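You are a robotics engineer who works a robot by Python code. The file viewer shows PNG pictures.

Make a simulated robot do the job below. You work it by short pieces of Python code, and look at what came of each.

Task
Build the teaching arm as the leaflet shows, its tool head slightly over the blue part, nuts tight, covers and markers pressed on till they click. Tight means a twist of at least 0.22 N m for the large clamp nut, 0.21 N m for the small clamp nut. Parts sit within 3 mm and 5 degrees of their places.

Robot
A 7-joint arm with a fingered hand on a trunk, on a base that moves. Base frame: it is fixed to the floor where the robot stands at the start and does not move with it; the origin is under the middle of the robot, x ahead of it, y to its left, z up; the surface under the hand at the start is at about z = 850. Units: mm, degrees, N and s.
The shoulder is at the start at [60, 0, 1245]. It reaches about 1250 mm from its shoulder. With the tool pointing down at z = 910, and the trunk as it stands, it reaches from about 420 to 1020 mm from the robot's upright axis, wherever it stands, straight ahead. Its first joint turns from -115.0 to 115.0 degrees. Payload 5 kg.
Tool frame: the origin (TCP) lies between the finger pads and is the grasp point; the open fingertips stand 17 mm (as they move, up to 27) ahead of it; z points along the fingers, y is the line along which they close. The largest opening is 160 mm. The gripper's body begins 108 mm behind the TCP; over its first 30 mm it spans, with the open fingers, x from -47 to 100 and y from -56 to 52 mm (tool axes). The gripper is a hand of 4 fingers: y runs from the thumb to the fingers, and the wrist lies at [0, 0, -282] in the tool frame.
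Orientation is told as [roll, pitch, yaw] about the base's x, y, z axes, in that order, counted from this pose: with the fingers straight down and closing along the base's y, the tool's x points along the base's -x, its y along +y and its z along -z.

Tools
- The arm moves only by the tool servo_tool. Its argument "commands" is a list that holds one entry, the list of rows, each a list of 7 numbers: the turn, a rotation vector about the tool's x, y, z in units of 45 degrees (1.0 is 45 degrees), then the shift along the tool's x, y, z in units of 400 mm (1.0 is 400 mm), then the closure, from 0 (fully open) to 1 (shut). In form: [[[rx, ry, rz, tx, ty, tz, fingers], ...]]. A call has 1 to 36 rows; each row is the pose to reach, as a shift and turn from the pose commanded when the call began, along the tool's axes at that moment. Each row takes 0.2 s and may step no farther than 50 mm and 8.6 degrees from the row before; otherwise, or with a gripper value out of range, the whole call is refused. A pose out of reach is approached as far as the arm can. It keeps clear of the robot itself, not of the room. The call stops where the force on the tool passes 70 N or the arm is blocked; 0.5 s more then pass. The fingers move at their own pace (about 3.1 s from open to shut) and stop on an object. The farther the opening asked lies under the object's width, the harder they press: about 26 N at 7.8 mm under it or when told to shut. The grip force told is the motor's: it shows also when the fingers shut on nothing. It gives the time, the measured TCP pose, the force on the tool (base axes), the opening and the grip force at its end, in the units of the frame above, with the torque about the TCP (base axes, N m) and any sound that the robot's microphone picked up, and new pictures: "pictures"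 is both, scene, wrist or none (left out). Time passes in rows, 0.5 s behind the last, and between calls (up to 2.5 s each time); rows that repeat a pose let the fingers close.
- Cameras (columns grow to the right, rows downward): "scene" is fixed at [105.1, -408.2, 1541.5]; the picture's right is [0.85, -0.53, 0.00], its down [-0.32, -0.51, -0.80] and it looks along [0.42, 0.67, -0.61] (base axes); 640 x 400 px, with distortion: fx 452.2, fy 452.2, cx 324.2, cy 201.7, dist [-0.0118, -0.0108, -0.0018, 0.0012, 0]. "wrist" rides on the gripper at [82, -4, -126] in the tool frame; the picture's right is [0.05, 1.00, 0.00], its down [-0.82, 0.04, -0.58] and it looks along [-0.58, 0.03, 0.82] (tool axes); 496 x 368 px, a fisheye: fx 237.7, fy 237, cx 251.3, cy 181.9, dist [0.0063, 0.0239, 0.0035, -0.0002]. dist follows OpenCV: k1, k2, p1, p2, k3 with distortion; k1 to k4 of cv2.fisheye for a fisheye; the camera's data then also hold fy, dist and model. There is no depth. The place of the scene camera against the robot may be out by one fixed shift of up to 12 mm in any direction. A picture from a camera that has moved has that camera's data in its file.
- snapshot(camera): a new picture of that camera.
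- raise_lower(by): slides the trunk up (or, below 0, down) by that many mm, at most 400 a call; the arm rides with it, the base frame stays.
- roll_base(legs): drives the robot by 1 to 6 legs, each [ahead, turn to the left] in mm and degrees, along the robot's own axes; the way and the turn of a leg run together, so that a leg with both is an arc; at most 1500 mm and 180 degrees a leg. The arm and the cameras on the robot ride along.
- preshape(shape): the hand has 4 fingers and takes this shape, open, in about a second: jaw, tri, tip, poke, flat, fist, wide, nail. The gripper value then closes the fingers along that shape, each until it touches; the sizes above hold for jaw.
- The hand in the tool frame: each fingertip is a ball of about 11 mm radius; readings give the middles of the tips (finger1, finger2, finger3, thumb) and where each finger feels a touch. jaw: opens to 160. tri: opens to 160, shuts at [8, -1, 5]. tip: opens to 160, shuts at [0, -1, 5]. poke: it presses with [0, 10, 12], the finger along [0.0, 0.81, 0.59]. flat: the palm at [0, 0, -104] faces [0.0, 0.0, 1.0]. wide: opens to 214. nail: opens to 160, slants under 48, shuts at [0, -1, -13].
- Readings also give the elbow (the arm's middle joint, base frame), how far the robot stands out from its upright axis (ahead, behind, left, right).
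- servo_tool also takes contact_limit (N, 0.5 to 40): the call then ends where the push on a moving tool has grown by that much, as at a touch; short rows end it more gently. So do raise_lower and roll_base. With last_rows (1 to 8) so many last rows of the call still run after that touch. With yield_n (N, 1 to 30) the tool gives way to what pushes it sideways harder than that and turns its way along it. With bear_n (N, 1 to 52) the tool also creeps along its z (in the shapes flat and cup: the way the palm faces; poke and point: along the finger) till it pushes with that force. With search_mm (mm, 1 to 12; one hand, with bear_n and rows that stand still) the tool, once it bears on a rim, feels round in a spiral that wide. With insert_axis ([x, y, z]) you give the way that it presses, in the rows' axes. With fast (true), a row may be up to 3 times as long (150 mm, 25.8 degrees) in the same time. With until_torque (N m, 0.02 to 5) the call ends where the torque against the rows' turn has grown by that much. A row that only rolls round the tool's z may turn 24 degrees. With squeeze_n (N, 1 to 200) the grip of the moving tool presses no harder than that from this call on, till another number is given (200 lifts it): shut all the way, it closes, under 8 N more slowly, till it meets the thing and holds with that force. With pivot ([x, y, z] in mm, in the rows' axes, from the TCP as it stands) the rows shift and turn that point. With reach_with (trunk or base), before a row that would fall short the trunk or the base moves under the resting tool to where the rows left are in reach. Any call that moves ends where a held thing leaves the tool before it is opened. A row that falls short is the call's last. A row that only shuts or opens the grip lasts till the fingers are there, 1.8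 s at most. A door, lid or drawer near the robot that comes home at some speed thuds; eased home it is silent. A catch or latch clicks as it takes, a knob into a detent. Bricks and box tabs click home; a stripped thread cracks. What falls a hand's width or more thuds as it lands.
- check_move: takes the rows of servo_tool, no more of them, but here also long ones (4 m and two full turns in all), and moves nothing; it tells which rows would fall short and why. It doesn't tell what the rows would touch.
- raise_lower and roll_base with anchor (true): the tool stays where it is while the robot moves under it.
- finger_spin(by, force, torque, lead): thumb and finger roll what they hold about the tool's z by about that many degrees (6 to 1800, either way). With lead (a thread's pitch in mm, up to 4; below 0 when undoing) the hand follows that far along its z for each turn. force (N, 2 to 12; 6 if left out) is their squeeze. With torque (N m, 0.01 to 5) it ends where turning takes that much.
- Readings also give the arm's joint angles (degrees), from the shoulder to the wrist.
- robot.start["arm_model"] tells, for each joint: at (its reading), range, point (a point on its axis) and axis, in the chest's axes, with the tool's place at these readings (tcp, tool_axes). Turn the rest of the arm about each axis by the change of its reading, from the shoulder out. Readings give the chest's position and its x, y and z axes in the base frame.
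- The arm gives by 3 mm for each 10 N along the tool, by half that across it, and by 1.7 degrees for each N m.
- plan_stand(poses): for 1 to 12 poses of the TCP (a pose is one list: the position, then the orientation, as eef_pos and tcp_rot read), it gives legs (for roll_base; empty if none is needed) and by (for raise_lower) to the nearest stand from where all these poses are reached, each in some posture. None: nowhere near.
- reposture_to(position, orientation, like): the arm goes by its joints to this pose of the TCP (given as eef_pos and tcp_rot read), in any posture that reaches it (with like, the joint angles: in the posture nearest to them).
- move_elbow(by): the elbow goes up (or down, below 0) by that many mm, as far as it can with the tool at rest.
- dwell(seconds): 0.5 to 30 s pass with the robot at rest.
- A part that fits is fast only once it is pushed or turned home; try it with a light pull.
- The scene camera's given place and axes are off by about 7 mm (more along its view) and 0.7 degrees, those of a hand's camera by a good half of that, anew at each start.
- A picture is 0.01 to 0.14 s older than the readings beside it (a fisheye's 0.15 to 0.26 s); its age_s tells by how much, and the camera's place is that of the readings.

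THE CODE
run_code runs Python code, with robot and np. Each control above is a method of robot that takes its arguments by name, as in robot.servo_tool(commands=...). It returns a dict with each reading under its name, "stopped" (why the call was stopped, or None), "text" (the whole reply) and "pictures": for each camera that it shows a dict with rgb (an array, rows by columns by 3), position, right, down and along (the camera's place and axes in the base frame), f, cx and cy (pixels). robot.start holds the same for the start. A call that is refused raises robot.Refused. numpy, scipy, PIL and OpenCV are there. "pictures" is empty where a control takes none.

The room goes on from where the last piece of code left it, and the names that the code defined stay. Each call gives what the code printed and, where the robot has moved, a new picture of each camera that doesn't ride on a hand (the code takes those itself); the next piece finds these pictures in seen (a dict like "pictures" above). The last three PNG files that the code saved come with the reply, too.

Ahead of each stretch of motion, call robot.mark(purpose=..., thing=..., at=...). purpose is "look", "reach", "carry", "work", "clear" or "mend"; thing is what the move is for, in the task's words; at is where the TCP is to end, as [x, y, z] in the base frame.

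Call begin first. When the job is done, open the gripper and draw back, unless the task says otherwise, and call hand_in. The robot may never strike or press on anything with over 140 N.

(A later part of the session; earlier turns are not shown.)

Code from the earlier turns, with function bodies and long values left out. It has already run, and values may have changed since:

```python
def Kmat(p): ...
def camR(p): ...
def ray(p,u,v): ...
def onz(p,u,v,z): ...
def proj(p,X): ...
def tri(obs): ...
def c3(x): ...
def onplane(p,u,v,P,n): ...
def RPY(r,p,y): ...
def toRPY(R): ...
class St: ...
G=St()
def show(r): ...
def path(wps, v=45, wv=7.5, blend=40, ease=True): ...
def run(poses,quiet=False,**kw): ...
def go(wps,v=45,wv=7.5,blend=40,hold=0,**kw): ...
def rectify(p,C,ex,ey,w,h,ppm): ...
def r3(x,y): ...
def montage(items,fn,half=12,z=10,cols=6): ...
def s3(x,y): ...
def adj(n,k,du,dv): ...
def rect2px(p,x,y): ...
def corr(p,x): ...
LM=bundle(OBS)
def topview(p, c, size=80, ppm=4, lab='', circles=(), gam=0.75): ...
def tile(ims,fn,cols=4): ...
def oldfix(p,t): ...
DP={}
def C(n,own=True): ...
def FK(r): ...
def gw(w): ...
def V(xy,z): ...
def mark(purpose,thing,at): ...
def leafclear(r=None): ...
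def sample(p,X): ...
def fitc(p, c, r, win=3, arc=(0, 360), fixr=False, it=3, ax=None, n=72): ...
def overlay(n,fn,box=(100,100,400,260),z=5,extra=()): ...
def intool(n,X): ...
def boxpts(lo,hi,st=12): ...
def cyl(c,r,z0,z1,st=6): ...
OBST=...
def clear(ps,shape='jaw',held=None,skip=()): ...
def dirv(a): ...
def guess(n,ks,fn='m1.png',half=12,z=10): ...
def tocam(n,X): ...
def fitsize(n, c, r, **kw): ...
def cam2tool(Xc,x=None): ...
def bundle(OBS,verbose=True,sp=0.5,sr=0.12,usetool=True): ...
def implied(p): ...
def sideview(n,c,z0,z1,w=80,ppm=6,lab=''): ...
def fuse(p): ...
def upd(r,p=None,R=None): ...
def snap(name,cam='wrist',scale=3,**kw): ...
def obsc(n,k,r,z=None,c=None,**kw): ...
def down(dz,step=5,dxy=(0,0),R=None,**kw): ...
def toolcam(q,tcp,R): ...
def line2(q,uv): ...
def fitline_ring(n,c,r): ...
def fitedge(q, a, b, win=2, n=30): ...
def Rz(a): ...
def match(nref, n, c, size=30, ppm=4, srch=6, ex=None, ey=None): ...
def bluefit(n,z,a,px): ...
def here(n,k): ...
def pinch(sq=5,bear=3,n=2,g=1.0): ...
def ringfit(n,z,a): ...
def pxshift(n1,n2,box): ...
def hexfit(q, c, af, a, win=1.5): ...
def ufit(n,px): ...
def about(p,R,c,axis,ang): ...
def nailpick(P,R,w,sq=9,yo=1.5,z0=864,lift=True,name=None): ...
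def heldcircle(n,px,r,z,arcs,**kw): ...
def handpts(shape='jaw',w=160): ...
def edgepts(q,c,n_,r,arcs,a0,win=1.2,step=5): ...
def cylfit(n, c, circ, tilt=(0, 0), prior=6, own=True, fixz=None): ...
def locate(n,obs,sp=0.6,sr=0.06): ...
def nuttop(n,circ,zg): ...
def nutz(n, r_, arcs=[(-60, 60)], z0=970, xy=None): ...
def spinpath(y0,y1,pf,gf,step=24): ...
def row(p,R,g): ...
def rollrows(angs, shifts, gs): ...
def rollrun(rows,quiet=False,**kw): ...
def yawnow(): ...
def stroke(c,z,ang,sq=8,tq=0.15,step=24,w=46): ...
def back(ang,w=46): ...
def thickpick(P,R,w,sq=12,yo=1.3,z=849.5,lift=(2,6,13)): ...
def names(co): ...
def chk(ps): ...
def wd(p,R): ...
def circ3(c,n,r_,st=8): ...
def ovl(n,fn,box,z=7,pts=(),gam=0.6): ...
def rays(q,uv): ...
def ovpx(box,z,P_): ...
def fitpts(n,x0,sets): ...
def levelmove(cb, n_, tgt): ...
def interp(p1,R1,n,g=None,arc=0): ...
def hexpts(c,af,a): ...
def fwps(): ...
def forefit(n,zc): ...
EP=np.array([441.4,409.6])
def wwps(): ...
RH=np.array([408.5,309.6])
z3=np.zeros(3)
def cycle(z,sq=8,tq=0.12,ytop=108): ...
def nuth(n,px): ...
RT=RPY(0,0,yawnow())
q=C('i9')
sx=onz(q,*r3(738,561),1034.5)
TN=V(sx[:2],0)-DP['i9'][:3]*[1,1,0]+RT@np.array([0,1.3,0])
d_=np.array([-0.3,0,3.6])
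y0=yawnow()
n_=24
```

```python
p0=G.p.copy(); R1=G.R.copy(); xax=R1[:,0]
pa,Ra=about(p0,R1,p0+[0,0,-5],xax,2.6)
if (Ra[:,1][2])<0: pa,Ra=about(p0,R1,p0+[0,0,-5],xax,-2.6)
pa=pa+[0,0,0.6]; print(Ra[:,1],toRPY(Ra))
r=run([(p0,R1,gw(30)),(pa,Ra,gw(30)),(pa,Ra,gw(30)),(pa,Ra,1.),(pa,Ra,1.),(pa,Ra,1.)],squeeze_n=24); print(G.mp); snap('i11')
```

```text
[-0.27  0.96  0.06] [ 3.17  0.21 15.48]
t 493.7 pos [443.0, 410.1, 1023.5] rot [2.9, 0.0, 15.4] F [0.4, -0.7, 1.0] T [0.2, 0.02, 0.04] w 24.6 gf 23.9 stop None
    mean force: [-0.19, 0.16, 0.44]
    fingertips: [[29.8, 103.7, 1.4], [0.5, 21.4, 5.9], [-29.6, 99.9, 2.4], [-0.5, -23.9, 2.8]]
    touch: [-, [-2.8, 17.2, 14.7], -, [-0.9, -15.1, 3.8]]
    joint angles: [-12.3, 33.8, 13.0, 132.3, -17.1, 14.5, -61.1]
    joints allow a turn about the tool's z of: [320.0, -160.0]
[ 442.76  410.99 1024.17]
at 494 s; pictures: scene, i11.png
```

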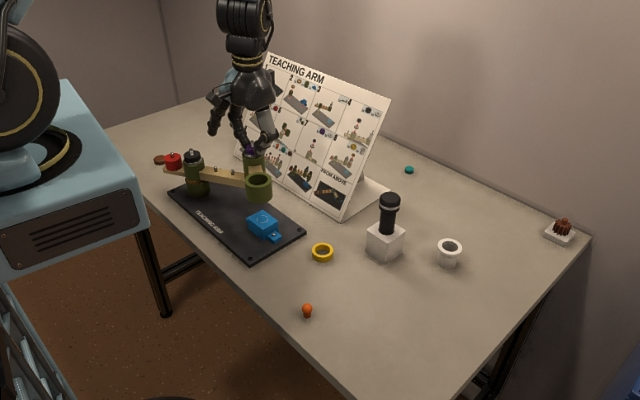

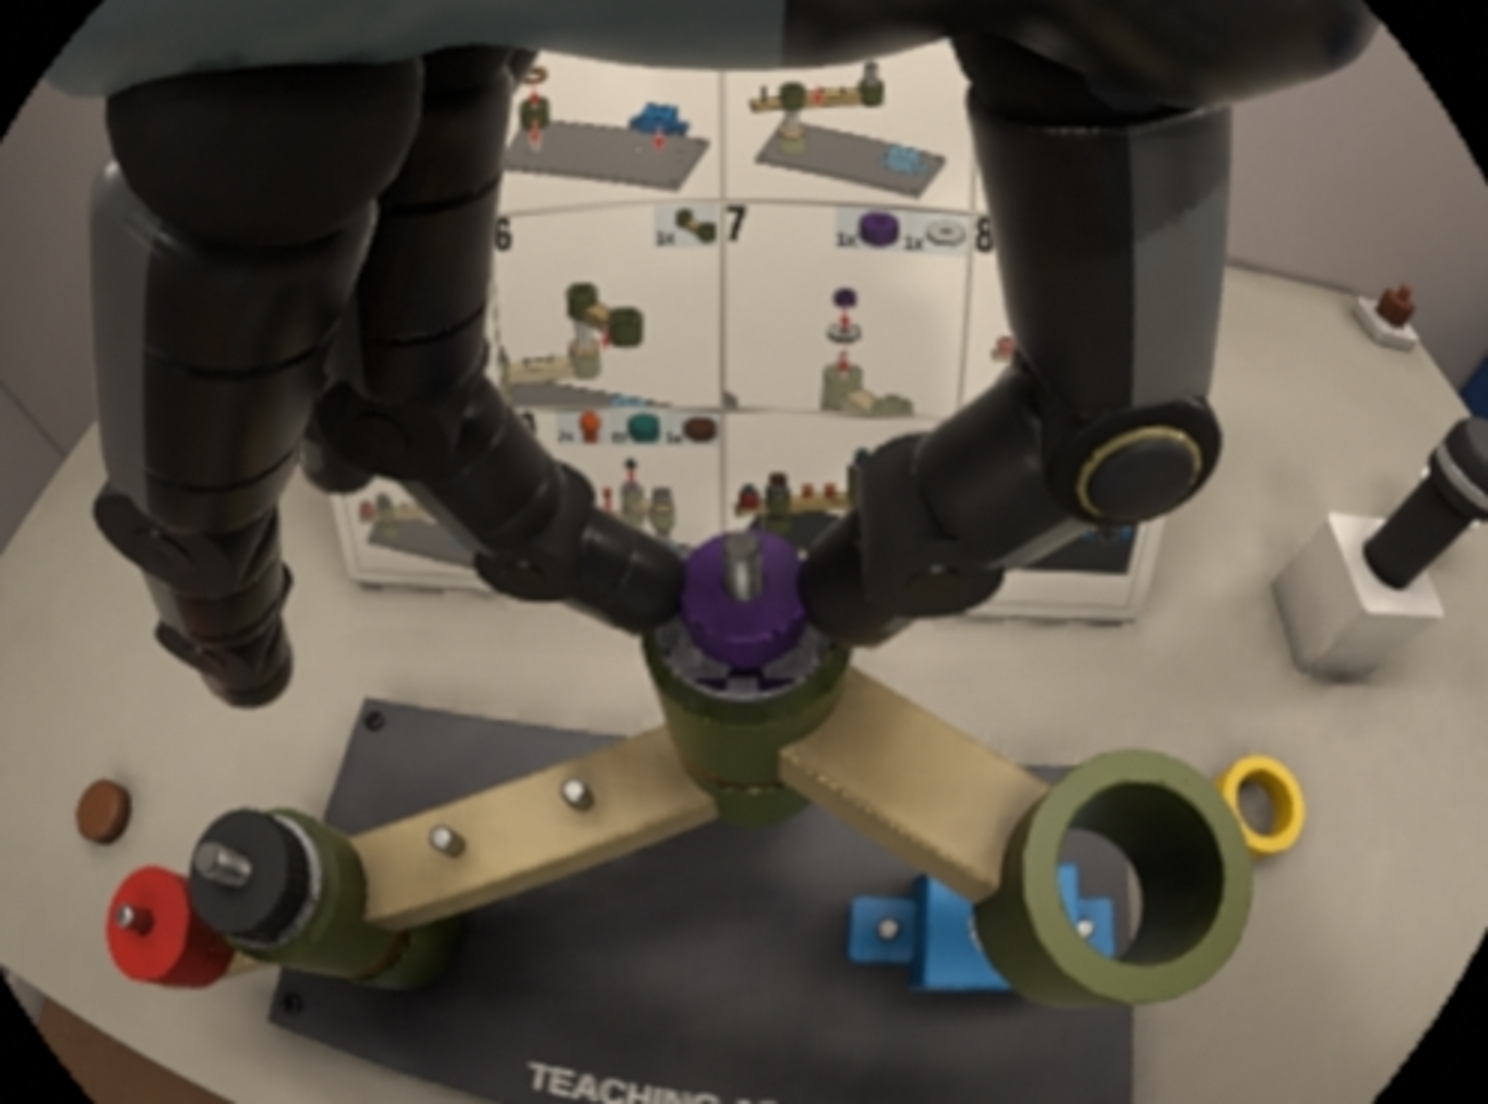

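```python
p0=G.p.copy(); R1=G.R.copy(); pa=p0+[0,0,1.6]+R1[:,1]*0.5
r=run([(p0,R1,gw(30)),(pa+[0,0,0.3],R1,gw(30)),(pa,R1,gw(30)),(pa,R1,1.),(pa,R1,1.),(pa,R1,1.)],squeeze_n=24); print(G.mp)
```

```text
t 496.3 pos [441.9, 410.6, 1024.2] rot [2.7, 0.0, 15.2] F [0.5, 1.3, -0.2] T [0.03, -0.01, -0.04] w 24.5 gf 23.9 stop None
    mean force: [-0.35, 0.76, -0.14]
    fingertips: [[30.2, 105.2, -0.3], [-0.1, 20.1, 5.6], [-30.3, 102.1, 0.7], [0.9, -25.5, 3.0]]
    touch: [-, [1.3, 12.9, 4.5], -, [0.1, -15.1, 4.5]]
    joint angles: [-12.9, 33.6, 12.6, 132.3, -17.1, 14.9, -60.7]
    joints allow a turn about the tool's z of: [320.0, -160.0]
[ 441.72  411.21 1025.07]
at 496 s; pictures: scene
```

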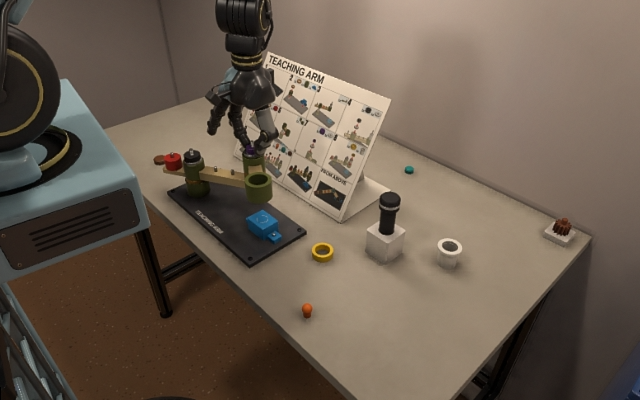

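```python
p0=G.p.copy(); R1=G.R.copy(); cN=p0+R1@np.array([0.5,-1.2,4.5]); y0=yawnow()
rows=[(*about(p0,R1,cN,[0,0,1],-2.5*(i_+1)),1.) for i_ in range(36)]
r=run(rows,squeeze_n=24,until_torque=0.28); print('turned',(y0-yawnow())%360,G.mp); snap('i12')
```

```text
t 501.1 pos [441.8, 410.5, 1024.3] rot [2.7, 0.3, -14.3] F [0.5, -1.0, 0.5] T [-0.03, 0.0, 0.2] w 23.3 gf 23.9 stop stopped in row 13: the torque grew by the amount asked; the commanded pose is now the measured one
    fingertips: [[29.9, 95.4, 3.7], [-0.2, 19.1, 4.9], [-30.0, 93.6, 4.2], [0.2, -24.2, 3.5]]
    touch: [-, [-0.4, 12.2, 5.2], -, [0.9, -14.6, 4.3]]
    joint angles: [-19.1, 32.9, 6.0, 133.0, -5.6, 12.8, -41.7]
    joints allow a turn about the tool's z of: [290.0, -190.0]
    stopped in row 13: the torque grew by the amount asked; the commanded pose is now the measured one
turned 29.438791549326837 [ 441.42  411.16 1024.88]
at 501 s; pictures: scene, i12.png
```

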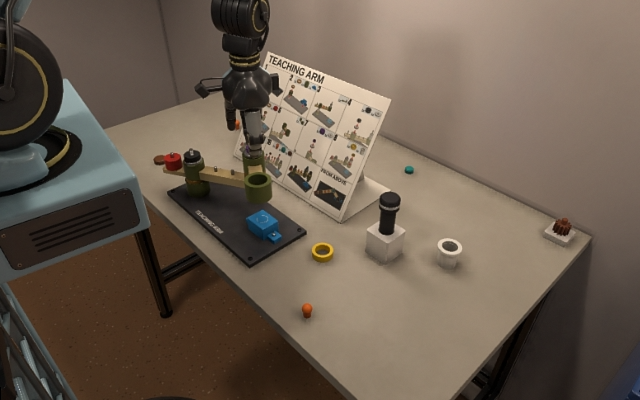

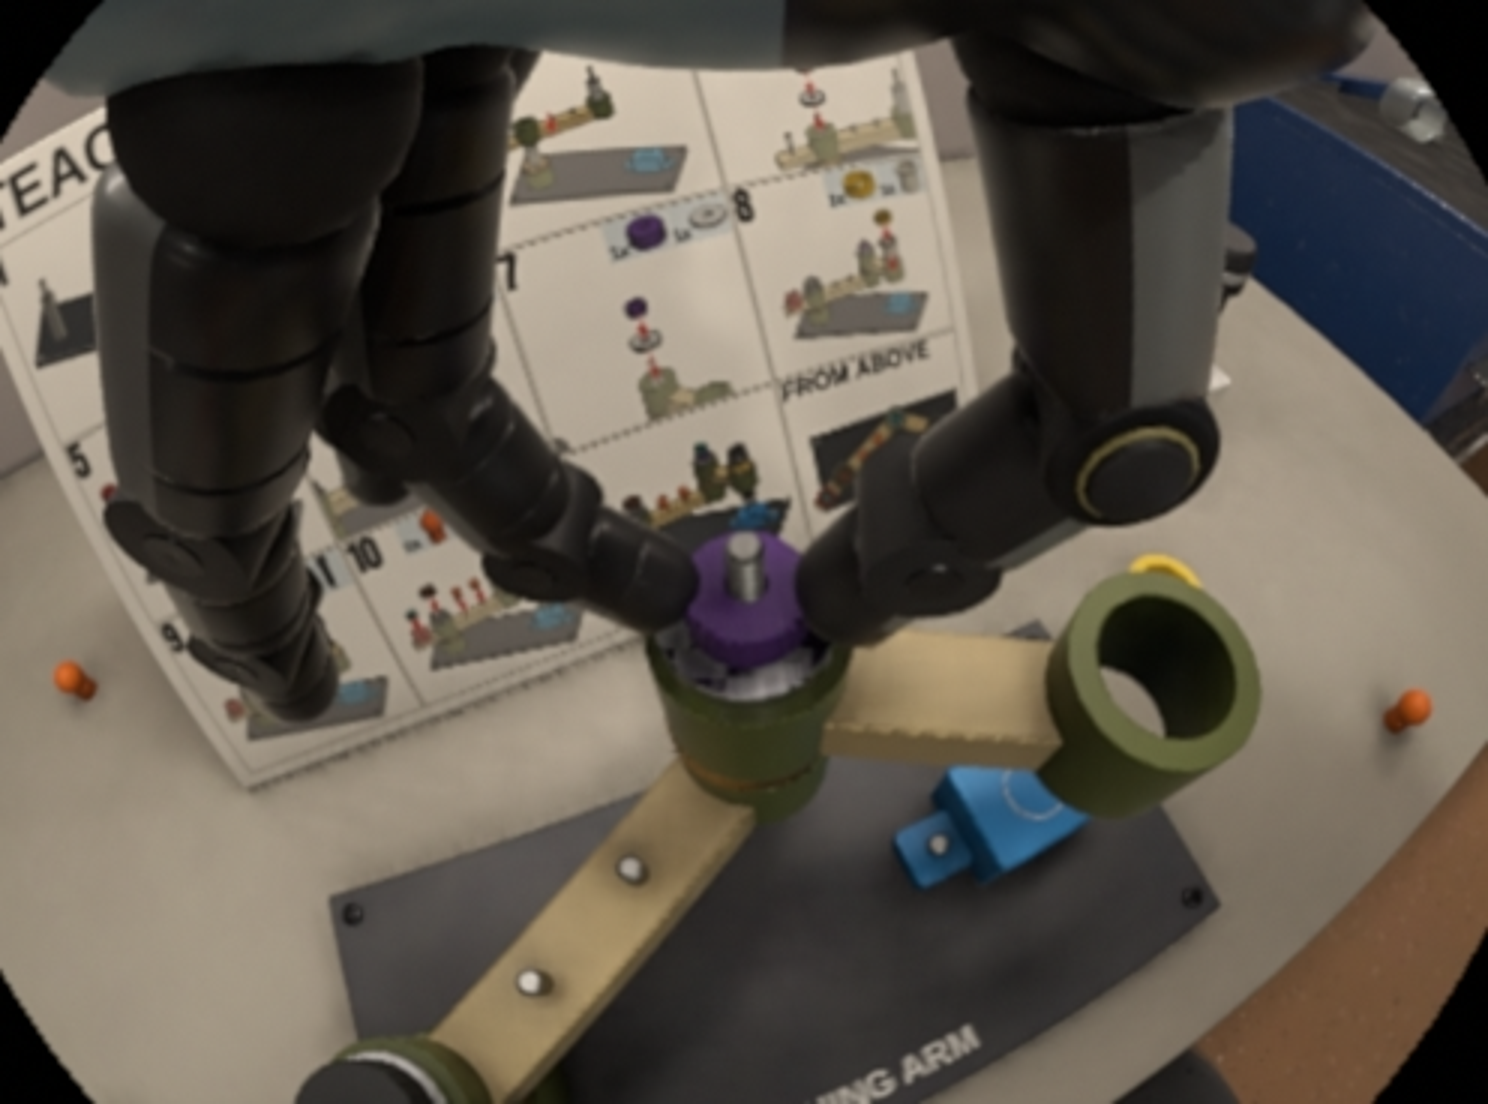

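```python
p0=G.p.copy(); R1=G.R.copy(); cN=p0+R1@np.array([0.3,-1.2,4.5]); y0=yawnow()
rows=[(*about(p0,R1,cN,[0,0,1],-a_),1.) for a_ in (2,4,6,8,9,9)]
r=run(rows,squeeze_n=24); print('turned',(y0-yawnow())%360,G.mp)
```

```text
t 502.4 pos [441.8, 410.5, 1024.3] rot [2.5, 0.3, -22.8] F [-0.7, -0.5, 1.2] T [-0.01, 0.01, 0.33] w 23.3 gf 23.8 stop None
    fingertips: [[29.9, 95.4, 3.7], [-0.4, 19.2, 6.3], [-30.0, 93.6, 4.2], [0.2, -24.2, 3.5]]
    touch: [-, [-0.8, 12.1, 4.5], -, [1.1, -13.4, 4.0]]
    joint angles: [-21.0, 32.7, 4.1, 133.2, -2.1, 12.3, -36.3]
    joints allow a turn about the tool's z of: [280.0, -200.0]
turned 8.541772947019853 [ 441.47  411.49 1025.1 ]
at 502 s; pictures: scene
```

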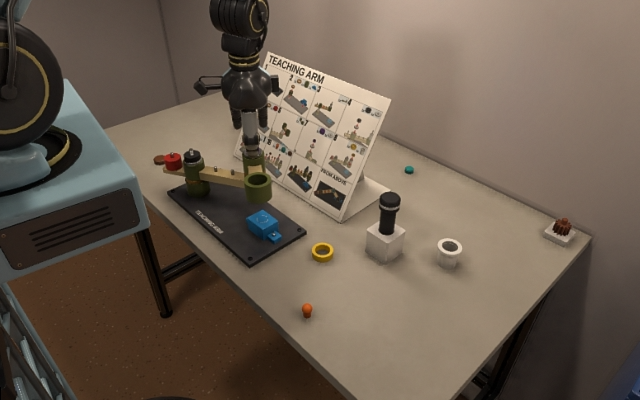

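```python
OBST['epost']=np.r_[cyl(EP,25,910,1003),cyl(EP,21,1003,1008),cyl(EP,14,1008,1021),cyl(EP,4,1003,1035)]
PB=LM['white']; RB=RPY(0,0,-62); p0=G.p.copy(); R1=G.R.copy()
wps=[(p0+[0,0,60],R1,gw(64)),(V((452,200),1085),RPY(0,0,-36),gw(66)),(V((590,20),1070),RPY(0,0,-54),gw(68)),(V((695,25),1020),RB,gw(68)),(V(PB[:2],936),RB,gw(68))]
ps=path(wps,v=48,wv=7.5,blend=45)
print(len(ps),clear(ps[1:],'tip'),[round(wd(a,b)) for a,b,_ in ps]); chk(ps)
print(clear([(V(PB[:2],900),RB,gw(68))],'tip'))
print(clear([(V(RH,1015),RPY(0,0,-70),gw(68))],'tip'))
```

```text
16 {'leaflet': 99, 'tool': 41, 'white': 20, 'epost': 34, 'fore': 63} [461, 452, 437, 426, 420, 423, 443, 473, 505, 539, 578, 620, 658, 682, 689, 692]
every row is in reach
fingertips at the last pose, as now bent (base frame): [[766.0, 95.0, 932.0], [712.0, 34.0, 930.0], [793.0, 41.0, 932.0], [674.0, 14.0, 933.0]]
{'tool': 11, 'white': 5}
{'leaflet': 91, 'blue': 101, 'link': 88, 'epost': 16, 'fore': 6, 'foot': 118}
at 502 s; pictures: scene
```

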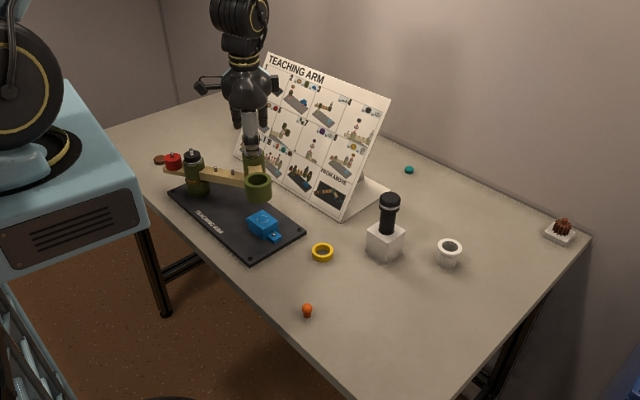

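```python
RB=RPY(0,0,-82)
print(clear([(V(PB[:2],900),RB,gw(68))],'tip'),clear([(V(RH,1015),RB,gw(68))],'tip'))
mark('clear','small clamp nut',p0+[0,0,60])
r=run([(p0,R1,gw(64))]*2+[(p0+[0,0,3],R1,gw(64))],quiet=True); print(r['grip_width']); snap('j0',scale=0)
mark('reach','white bushing',V(PB[:2],901))
wps=[(p0+[0,0,62],R1,gw(64)),(V((452,200),1085),RPY(0,0,-45),gw(66)),(V((590,20),1070),RPY(0,0,-70),gw(68)),(V((695,25),1020),RB,gw(68)),(V(PB[:2],936),RB,gw(68))]
ps=path(wps,v=48,wv=7.5,blend=45); print(clear(ps[1:],'tip'))
r=run(ps+[ps[-1]]*2); snap('j1')
```

```text
{'tool': 31, 'white': 6, 'gear': 102} {'leaflet': 92, 'blue': 102, 'link': 93, 'epost': 28, 'fore': 6}
64.2
{'leaflet': 100, 'tool': 51, 'white': 20, 'epost': 35, 'fore': 64, 'gear': 115}
t 508.5 pos [699.6, 26.9, 935.6] rot [-0.1, -0.1, -82.3] F [0.2, -0.2, -0.8] T [0.01, 0.0, 0.01] w 66.7 gf 0.0 stop None
    mean force: [0.47, 0.6, -0.64]
    fingertips: [[29.5, 123.2, -15.3], [-0.1, 43.8, 6.1], [-29.8, 124.3, -14.0], [0.3, -46.7, 5.1]]
    joint angles: [11.6, 54.2, -7.2, 98.6, 12.4, 28.0, -30.1]
    joints allow a turn about the tool's z of: [240.0, -200.0]
at 508 s; pictures: scene, j1.png
```

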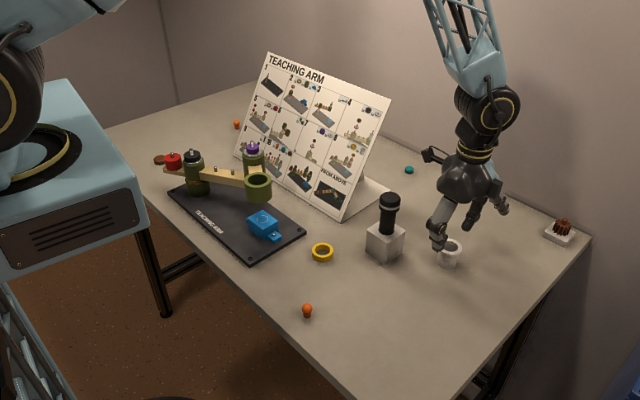

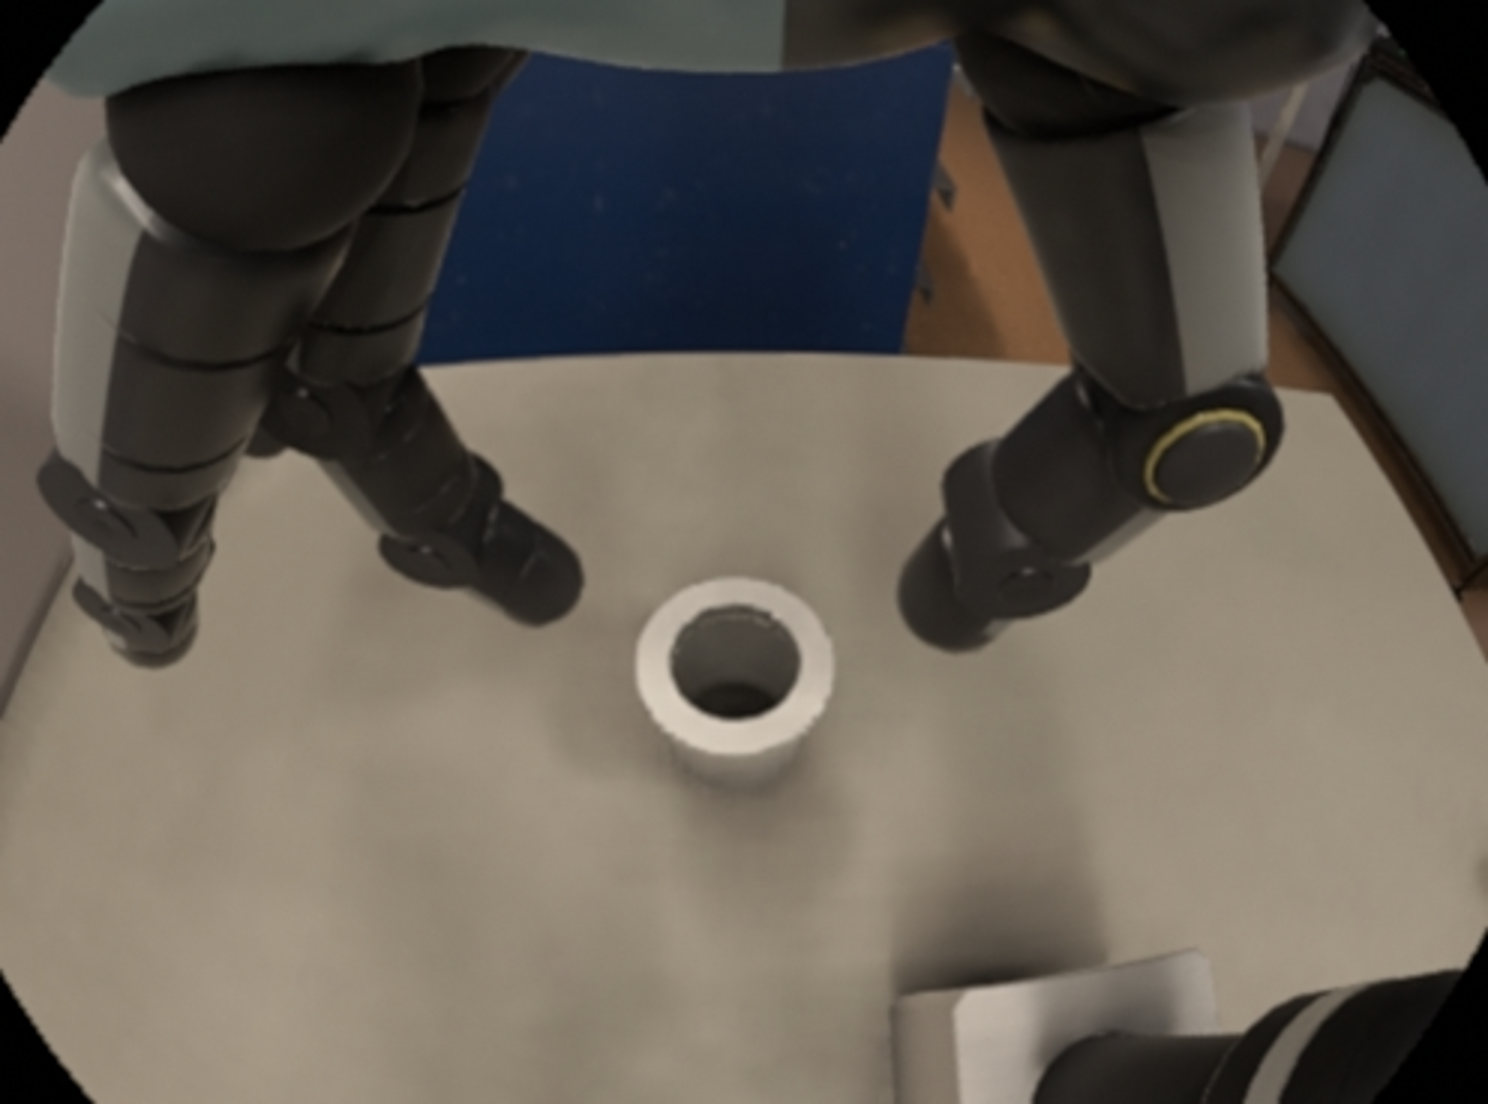

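```python
ob=[]
for n_ in ('h1','h2','j1'):
    q=C(n_); a1=fitc(q,PB,16.3,win=3); a2=fitc(q,a1[0],24.9,win=1.5); print(n_,a1,a2); ob.append((q,*proj(q,a1[0])[0]))
print(tri(ob))
PBn=fitc(C('j1'),PB,16.3,win=3)[0]
tile([sideview(n_,V(PB[:2],880),840,925,w=70,ppm=7) for n_ in ['h2','h1','g4s']],'sv.png')
locate('i12',{'sc2':r3(352,914),'sc4':r3(1192,897),'pin1':r3(938,845),'or2':r3(1414,706),'or1':r3(68,677),'pinA':r3(530,982),'pinB':r3(630,868)})
q=C('i12'); print(fitc(q,V(RH,1003),27.8,win=3),fitc(q,V(RH,1003),20,win=3),onz(q,*r3(745,547),1034.5))
```

```text
h1 (array([700.38,  29.85, 899.5 ]), 16.28, 0.08) (array([700.31,  29.95, 899.5 ]), 24.91, 0.09)
h2 (array([700.18,  26.87, 899.5 ]), 16.77, 0.06) (array([700.08,  26.94, 899.5 ]), 25.61, 0.12)
j1 (array([700.19,  29.43, 899.5 ]), 16.16, 0.12) (array([700.19,  29.63, 899.5 ]), 24.77, 0.12)
(array([699.93,  31.48, 902.84]), [0.9528862839201342, 0.6386089212751361, 0.3291460057976876])
DP [-0.17 -0.18 -0.1  -0.01  0.05  0.04] {'sc2': np.float64(0.6), 'sc4': np.float64(0.1), 'pin1': np.float64(1.0), 'or2': np.float64(0.2), 'or1': np.float64(0.5), 'pinA': np.float64(0.2), 'pinB': np.float64(0.7)}
(array([ 406.57,  311.28, 1003.  ]), 27.95, 0.1) (array([ 406.63,  311.26, 1003.  ]), 20.07, 0.09) [ 441.84  409.82 1034.5 ]
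at 508 s; pictures: sv.png
```

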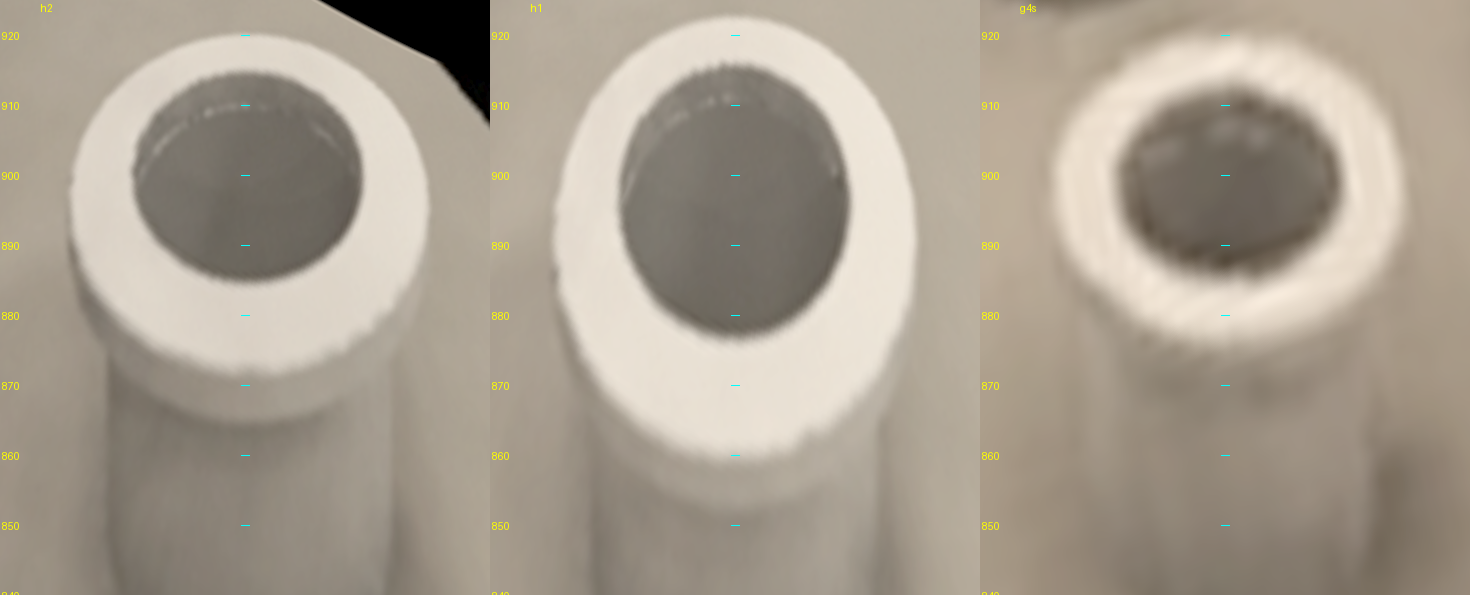

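```python
TB=V(PBn[:2],901.3)+RB@np.array([0,1.4,0])
r=run([(V(TB[:2],z),RB,gw(w_)) for z,w_ in ((929,62),(920,58),(912,58),(906,58),(902.5,58),(901.3,58),(901.3,58))],contact_limit=3,quiet=True); e_=TB-G.mp; print(e_,RB.T@e_,r['stopped'])
e_=np.where(np.abs(e_)>0.7,e_,0)
r=run([(G.p+e_,RB,gw(57))]*(1 if e_.any() else 0)+[(G.p+e_,RB,1.)]*4,squeeze_n=10); print(G.mp); snap('j2')
```

```text
[0.33 0.2  0.6 ] [ 0.15  0.36 -0.6 ] None
t 511.7 pos [701.8, 29.6, 901.0] rot [0.1, 0.0, -81.9] F [0.1, 0.3, 0.0] T [0.02, 0.02, -0.02] w 44.9 gf 9.8 stop None
    mean force: [0.01, 0.16, -0.18]
    fingertips: [[30.1, 116.1, -7.8], [0.3, 32.9, 6.2], [-30.0, 115.8, -7.5], [0.0, -34.8, 3.4]]
    touch: [-, [1.9, 24.8, 7.0], -, [-1.7, -25.3, 3.9]]
    joint angles: [12.2, 57.5, -6.3, 97.1, 12.5, 26.0, -30.4]
    joints allow a turn about the tool's z of: [240.0, -200.0]
[701.52  29.66 901.52]
at 512 s; pictures: scene, j2.png
```

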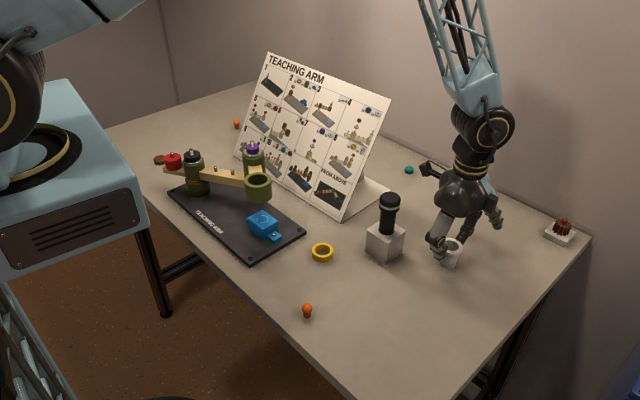

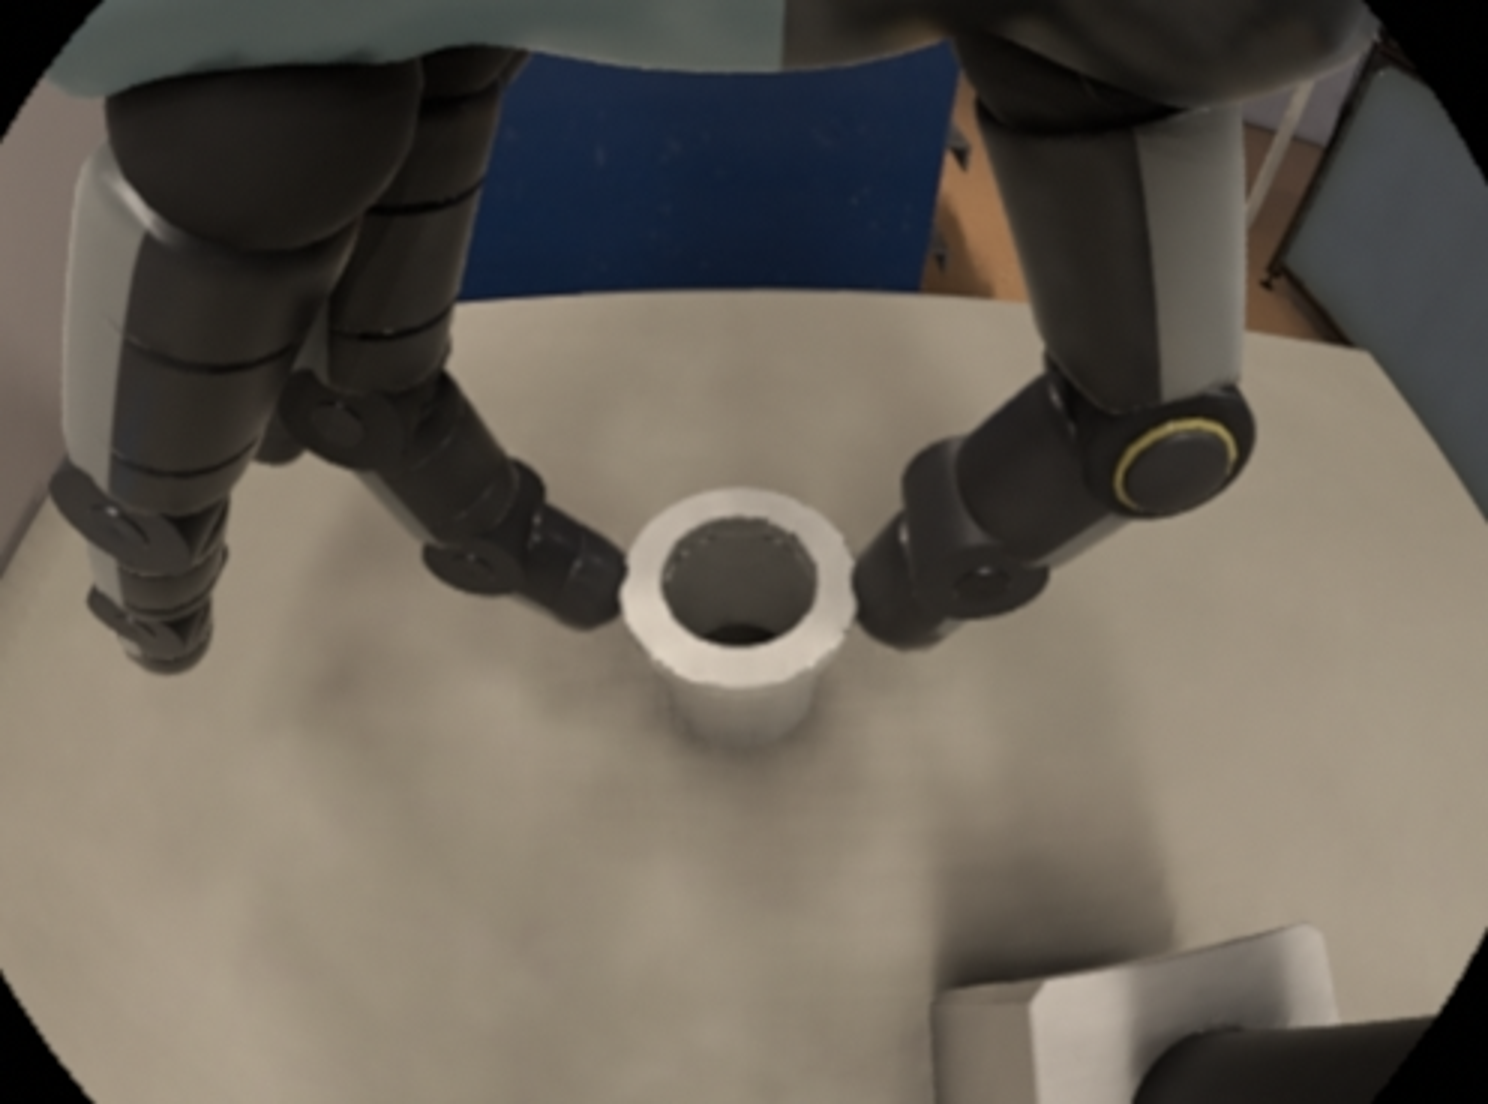

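```python
q=C('j2'); a1=fitc(q,PBn,16.3,win=3); a2=fitc(q,a1[0],24.9,win=1.5); bushT=intool('j2',(a1[0]+a2[0])/2); print(a1,a2,bushT)
LM.pop('white'); OBST.pop('white'); RH=np.array([406.8,311.1])
OBST['fore']=np.r_[cyl(RH,28,960,1003),np.concatenate([cyl(EP+(RH-EP)*t,15,965,983) for t in (0.35,0.5,0.65)])]
mark('carry','white bushing',V(RH,1017))
p0=G.p.copy(); HB=V(RH,1061)-RB@np.array([bushT[0],bushT[1],0])
r=run([(p0+[0,0,z],RB,1.) for z in (0.8,2.5,6,13,24)],quiet=True); print(r['grip_width'],r['grasp_force'],r['ft_force'])
if r['grip_width']>38:
    wps=[(V((695,25),975),RB,1.),(V((585,0),1045),RB,1.),(V((455,130),1080),RB,1.),(V(HB[:2]+[3,-22],1080),RB,1.),(HB+[0,0,6],RB,1.)]
    ps=path(wps,v=38,wv=7,blend=55)+[(HB+[0,0,1.5],RB,1.)]+[(HB,RB,1.)]*3; print(clear(ps,'tip',held=cyl((0,-1),22,2,51)),min(wd(a,b) for a,b,_ in ps))
    r=run(ps); snap('j3')
```

```text
(array([701.98,  29.32, 899.5 ]), 16.37, 0.09) (array([701.86,  29.61, 899.5 ]), 24.95, 0.13) [-0.69  0.49  1.63]
43.7 10.4 [0.1, 0.4, 0.0]
{'leaflet': 117, 'tool': 50, 'blue': 113, 'link': 115, 'epost': 44, 'fore': 7} 391.69068347389486
t 517.3 pos [407.8, 310.9, 1060.7] rot [-0.4, 0.0, -82.2] F [0.4, 0.1, -1.0] T [0.0, 0.01, -0.04] w 43.4 gf 10.3 stop None
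    mean force: [0.03, -0.03, -0.17]
    fingertips: [[29.9, 93.7, 3.8], [0.3, 32.9, 6.2], [-30.2, 95.7, 4.0], [-0.3, -34.2, 4.0]]
    touch: [-, [1.6, 25.2, 6.1], -, [-2.0, -23.3, 3.5]]
    joint angles: [-23.6, 25.0, -8.7, 141.8, 15.1, 14.3, -2.1]
    joints allow a turn about the tool's z of: [230.0, -250.0]
at 517 s; pictures: scene, j3.png
```

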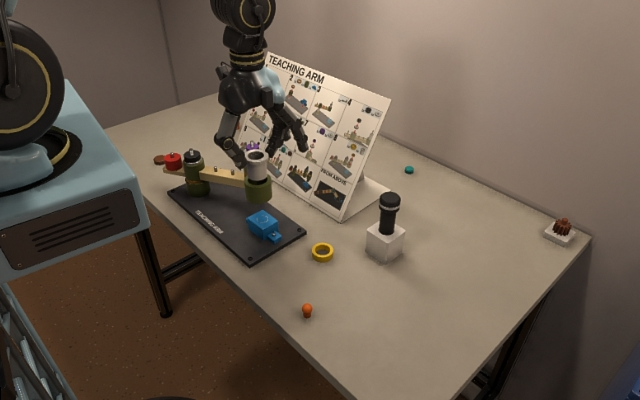

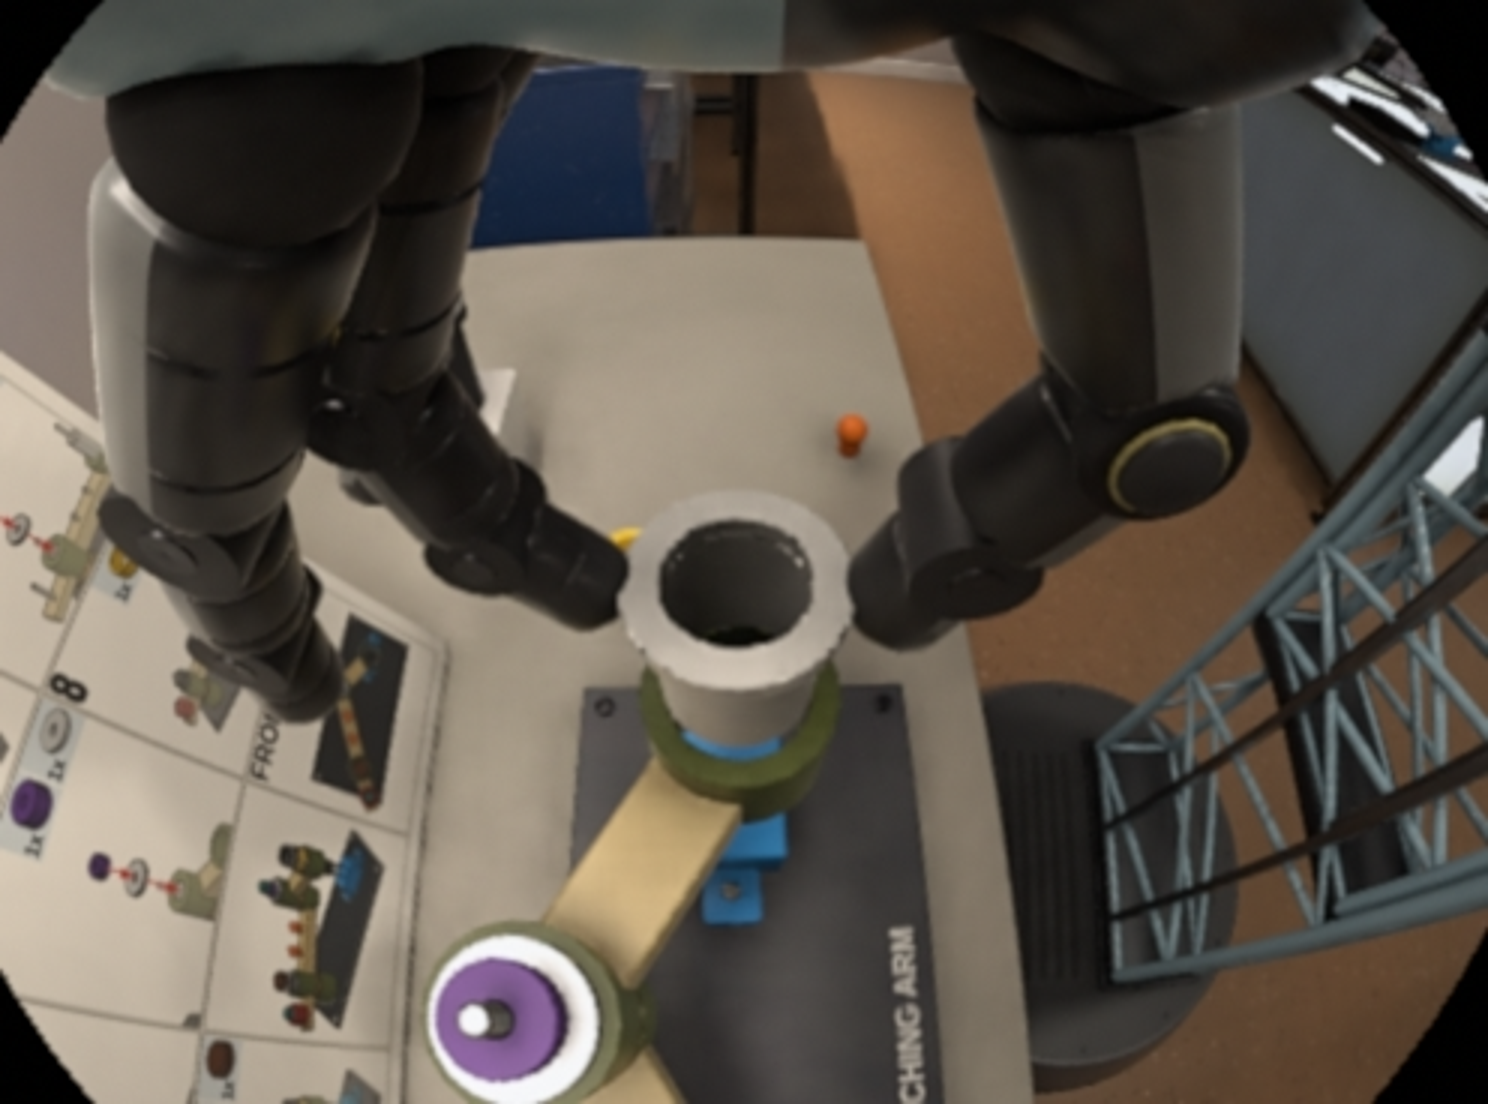

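```python
LM['estud']=np.array([441.7,409.7,1034.5])
locate('j3',{'sc3':r3(604,706),'sc4':r3(884,704),'pin1':r3(731,889),'or2':r3(852,429),'estud':r3(475,1020)})
q=C('j3'); print(G.mp)
BC=[(0,24.9,[(-65,65),(115,245)]),(0,16.3,[(0,360)]),(48.5,19.6,[(125,235)])]
cf=cylfit('j3',onz(q,*r3(736,583),G.mp[2]-2),BC,prior=10); print(cf,intool('j3',cf[0]),cf[0]-48.5*cf[2])
a_=-82; hb=fitc(q,V(RH,1003),27.8,win=2.5,arc=[(a_+70,a_+135),(a_+225,a_+290)],fixr=True); hb2=fitc(q,V(RH,1003),20,win=2,arc=[(a_+130,a_+230)],fixr=True); print(hb,hb2)
snap('j3s','scene',0)
ovl('j3','ov.png',(195,80,305,215),8,[np.r_[circ3(cf[0],cf[2],24.9),circ3(cf[0],cf[2],16.3)],circ3(cf[0]-48.5*cf[2],cf[2],19.6),np.r_[circ3(V(RH,1003),[0,0,1],27.8),circ3(V(RH,1003),[0,0,1],20)]])
tile([sideview('j3s',V(RH,1030),950,1080,w=90,ppm=6)],'sv.png')
```

```text
DP [-0.4  -0.64  0.51  0.01  0.05 -0.01] {'sc3': np.float64(0.1), 'sc4': np.float64(0.4), 'pin1': np.float64(0.7), 'or2': np.float64(0.1), 'estud': np.float64(0.6)}
[ 407.6   311.58 1060.87]
(array([ 408.36,  311.51, 1057.83]), array([-1.24, -0.62]), array([0.02, 0.01, 1.  ]), 0.23) [-0.17  0.77  3.04] [ 407.39  310.85 1009.34]
(array([ 406.77,  311.23, 1003.  ]), 27.8, 0.17) (array([ 407.08,  311.55, 1003.  ]), 20.0, 0.13)
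at 517 s; pictures: ov.png, sv.png
```

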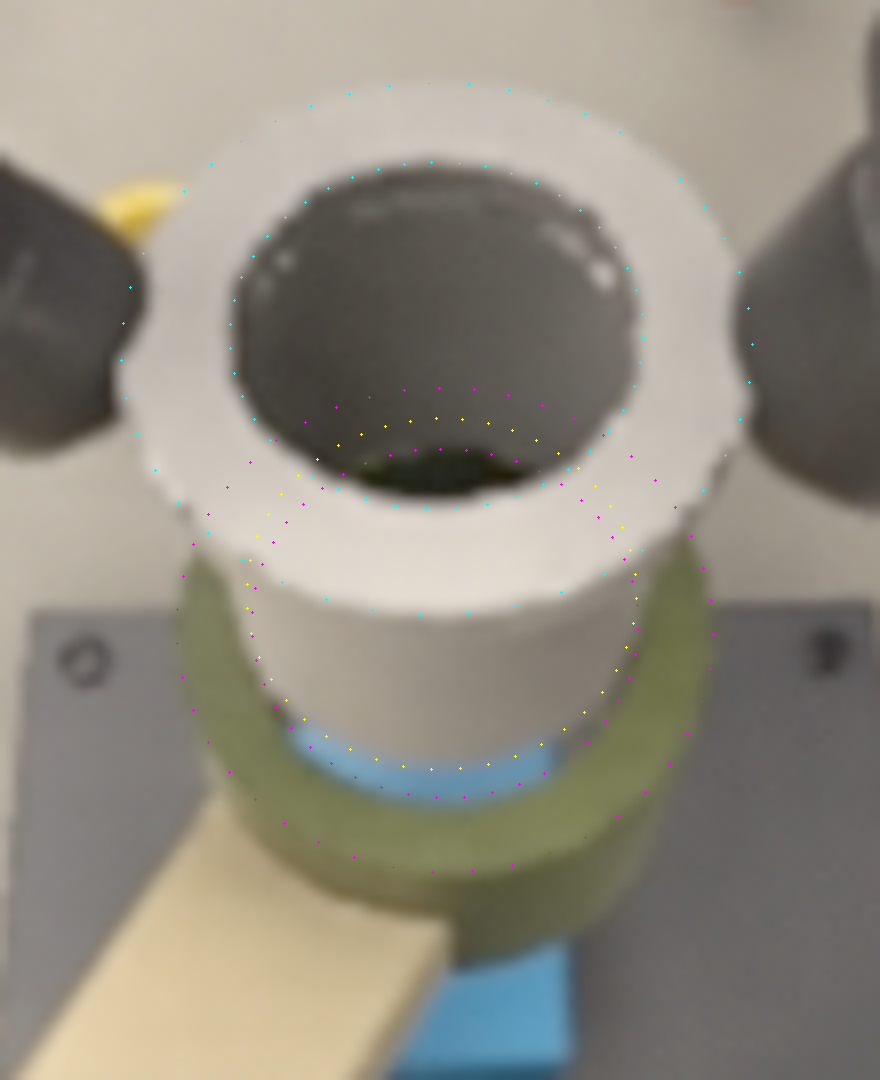

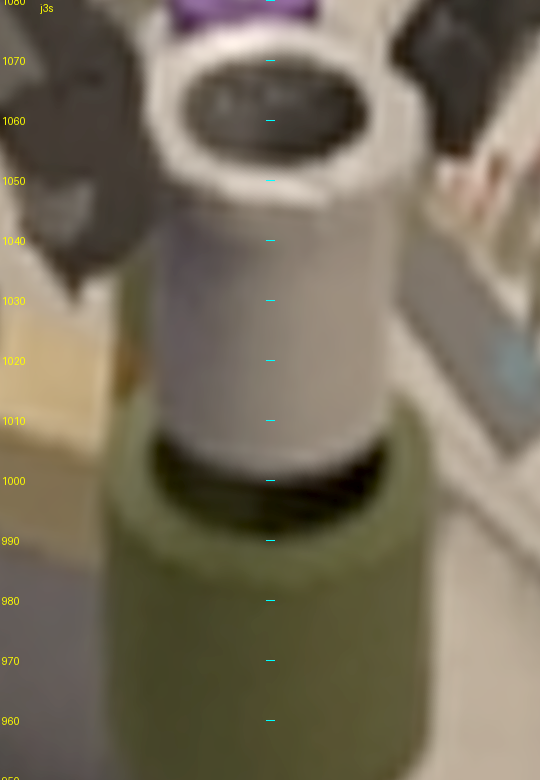

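```python
RH=np.array([406.85,311.35]); cb=cf[0]-48.5*cf[2]
p1,R1,an_=levelmove(cb,cf[2],V(RH,cb[2])); print(p1-G.p,toRPY(R1),an_)
rows=[(p1+[0,0,-0.5],R1,1.)]+[(p1-[0,0,d_],R1,1.) for d_ in (2,3.5,5,6.5,8,10,13,17,21,25,29,33,37,40,42.5,45,47,49)]
r=run(rows,contact_limit=2.5); print(G.mp); snap('j4')
```

```text
[-1.58 -0.2  -0.  ] [  0.9    0.56 -82.27] 1.3894336254742283
t 519.6 pos [407.1, 311.9, 1051.0] rot [1.1, 0.4, -82.3] F [0.1, 0.3, 1.2] T [0.01, 0.02, 0.0] w 43.4 gf 10.3 stop stopped in row 9: the force on the tool changed by as much as was asked; the commanded pose now lies on the row's line, as far along as the tool got
    fingertips: [[29.9, 93.7, 3.8], [0.3, 32.9, 6.2], [-30.2, 95.7, 4.0], [-0.3, -34.2, 4.0]]
    touch: [-, [1.8, 25.9, 6.0], -, [-1.8, -24.5, 3.8]]
    joint angles: [-21.5, 26.0, -6.4, 142.8, 16.3, 10.7, -3.2]
    joints allow a turn about the tool's z of: [230.0, -260.0]
    stopped in row 9: the force on the tool changed by as much as was asked; the commanded pose now lies on the row's line, as far along as the tool got
[ 407.02  311.44 1051.09]
at 520 s; pictures: scene, j4.png
```

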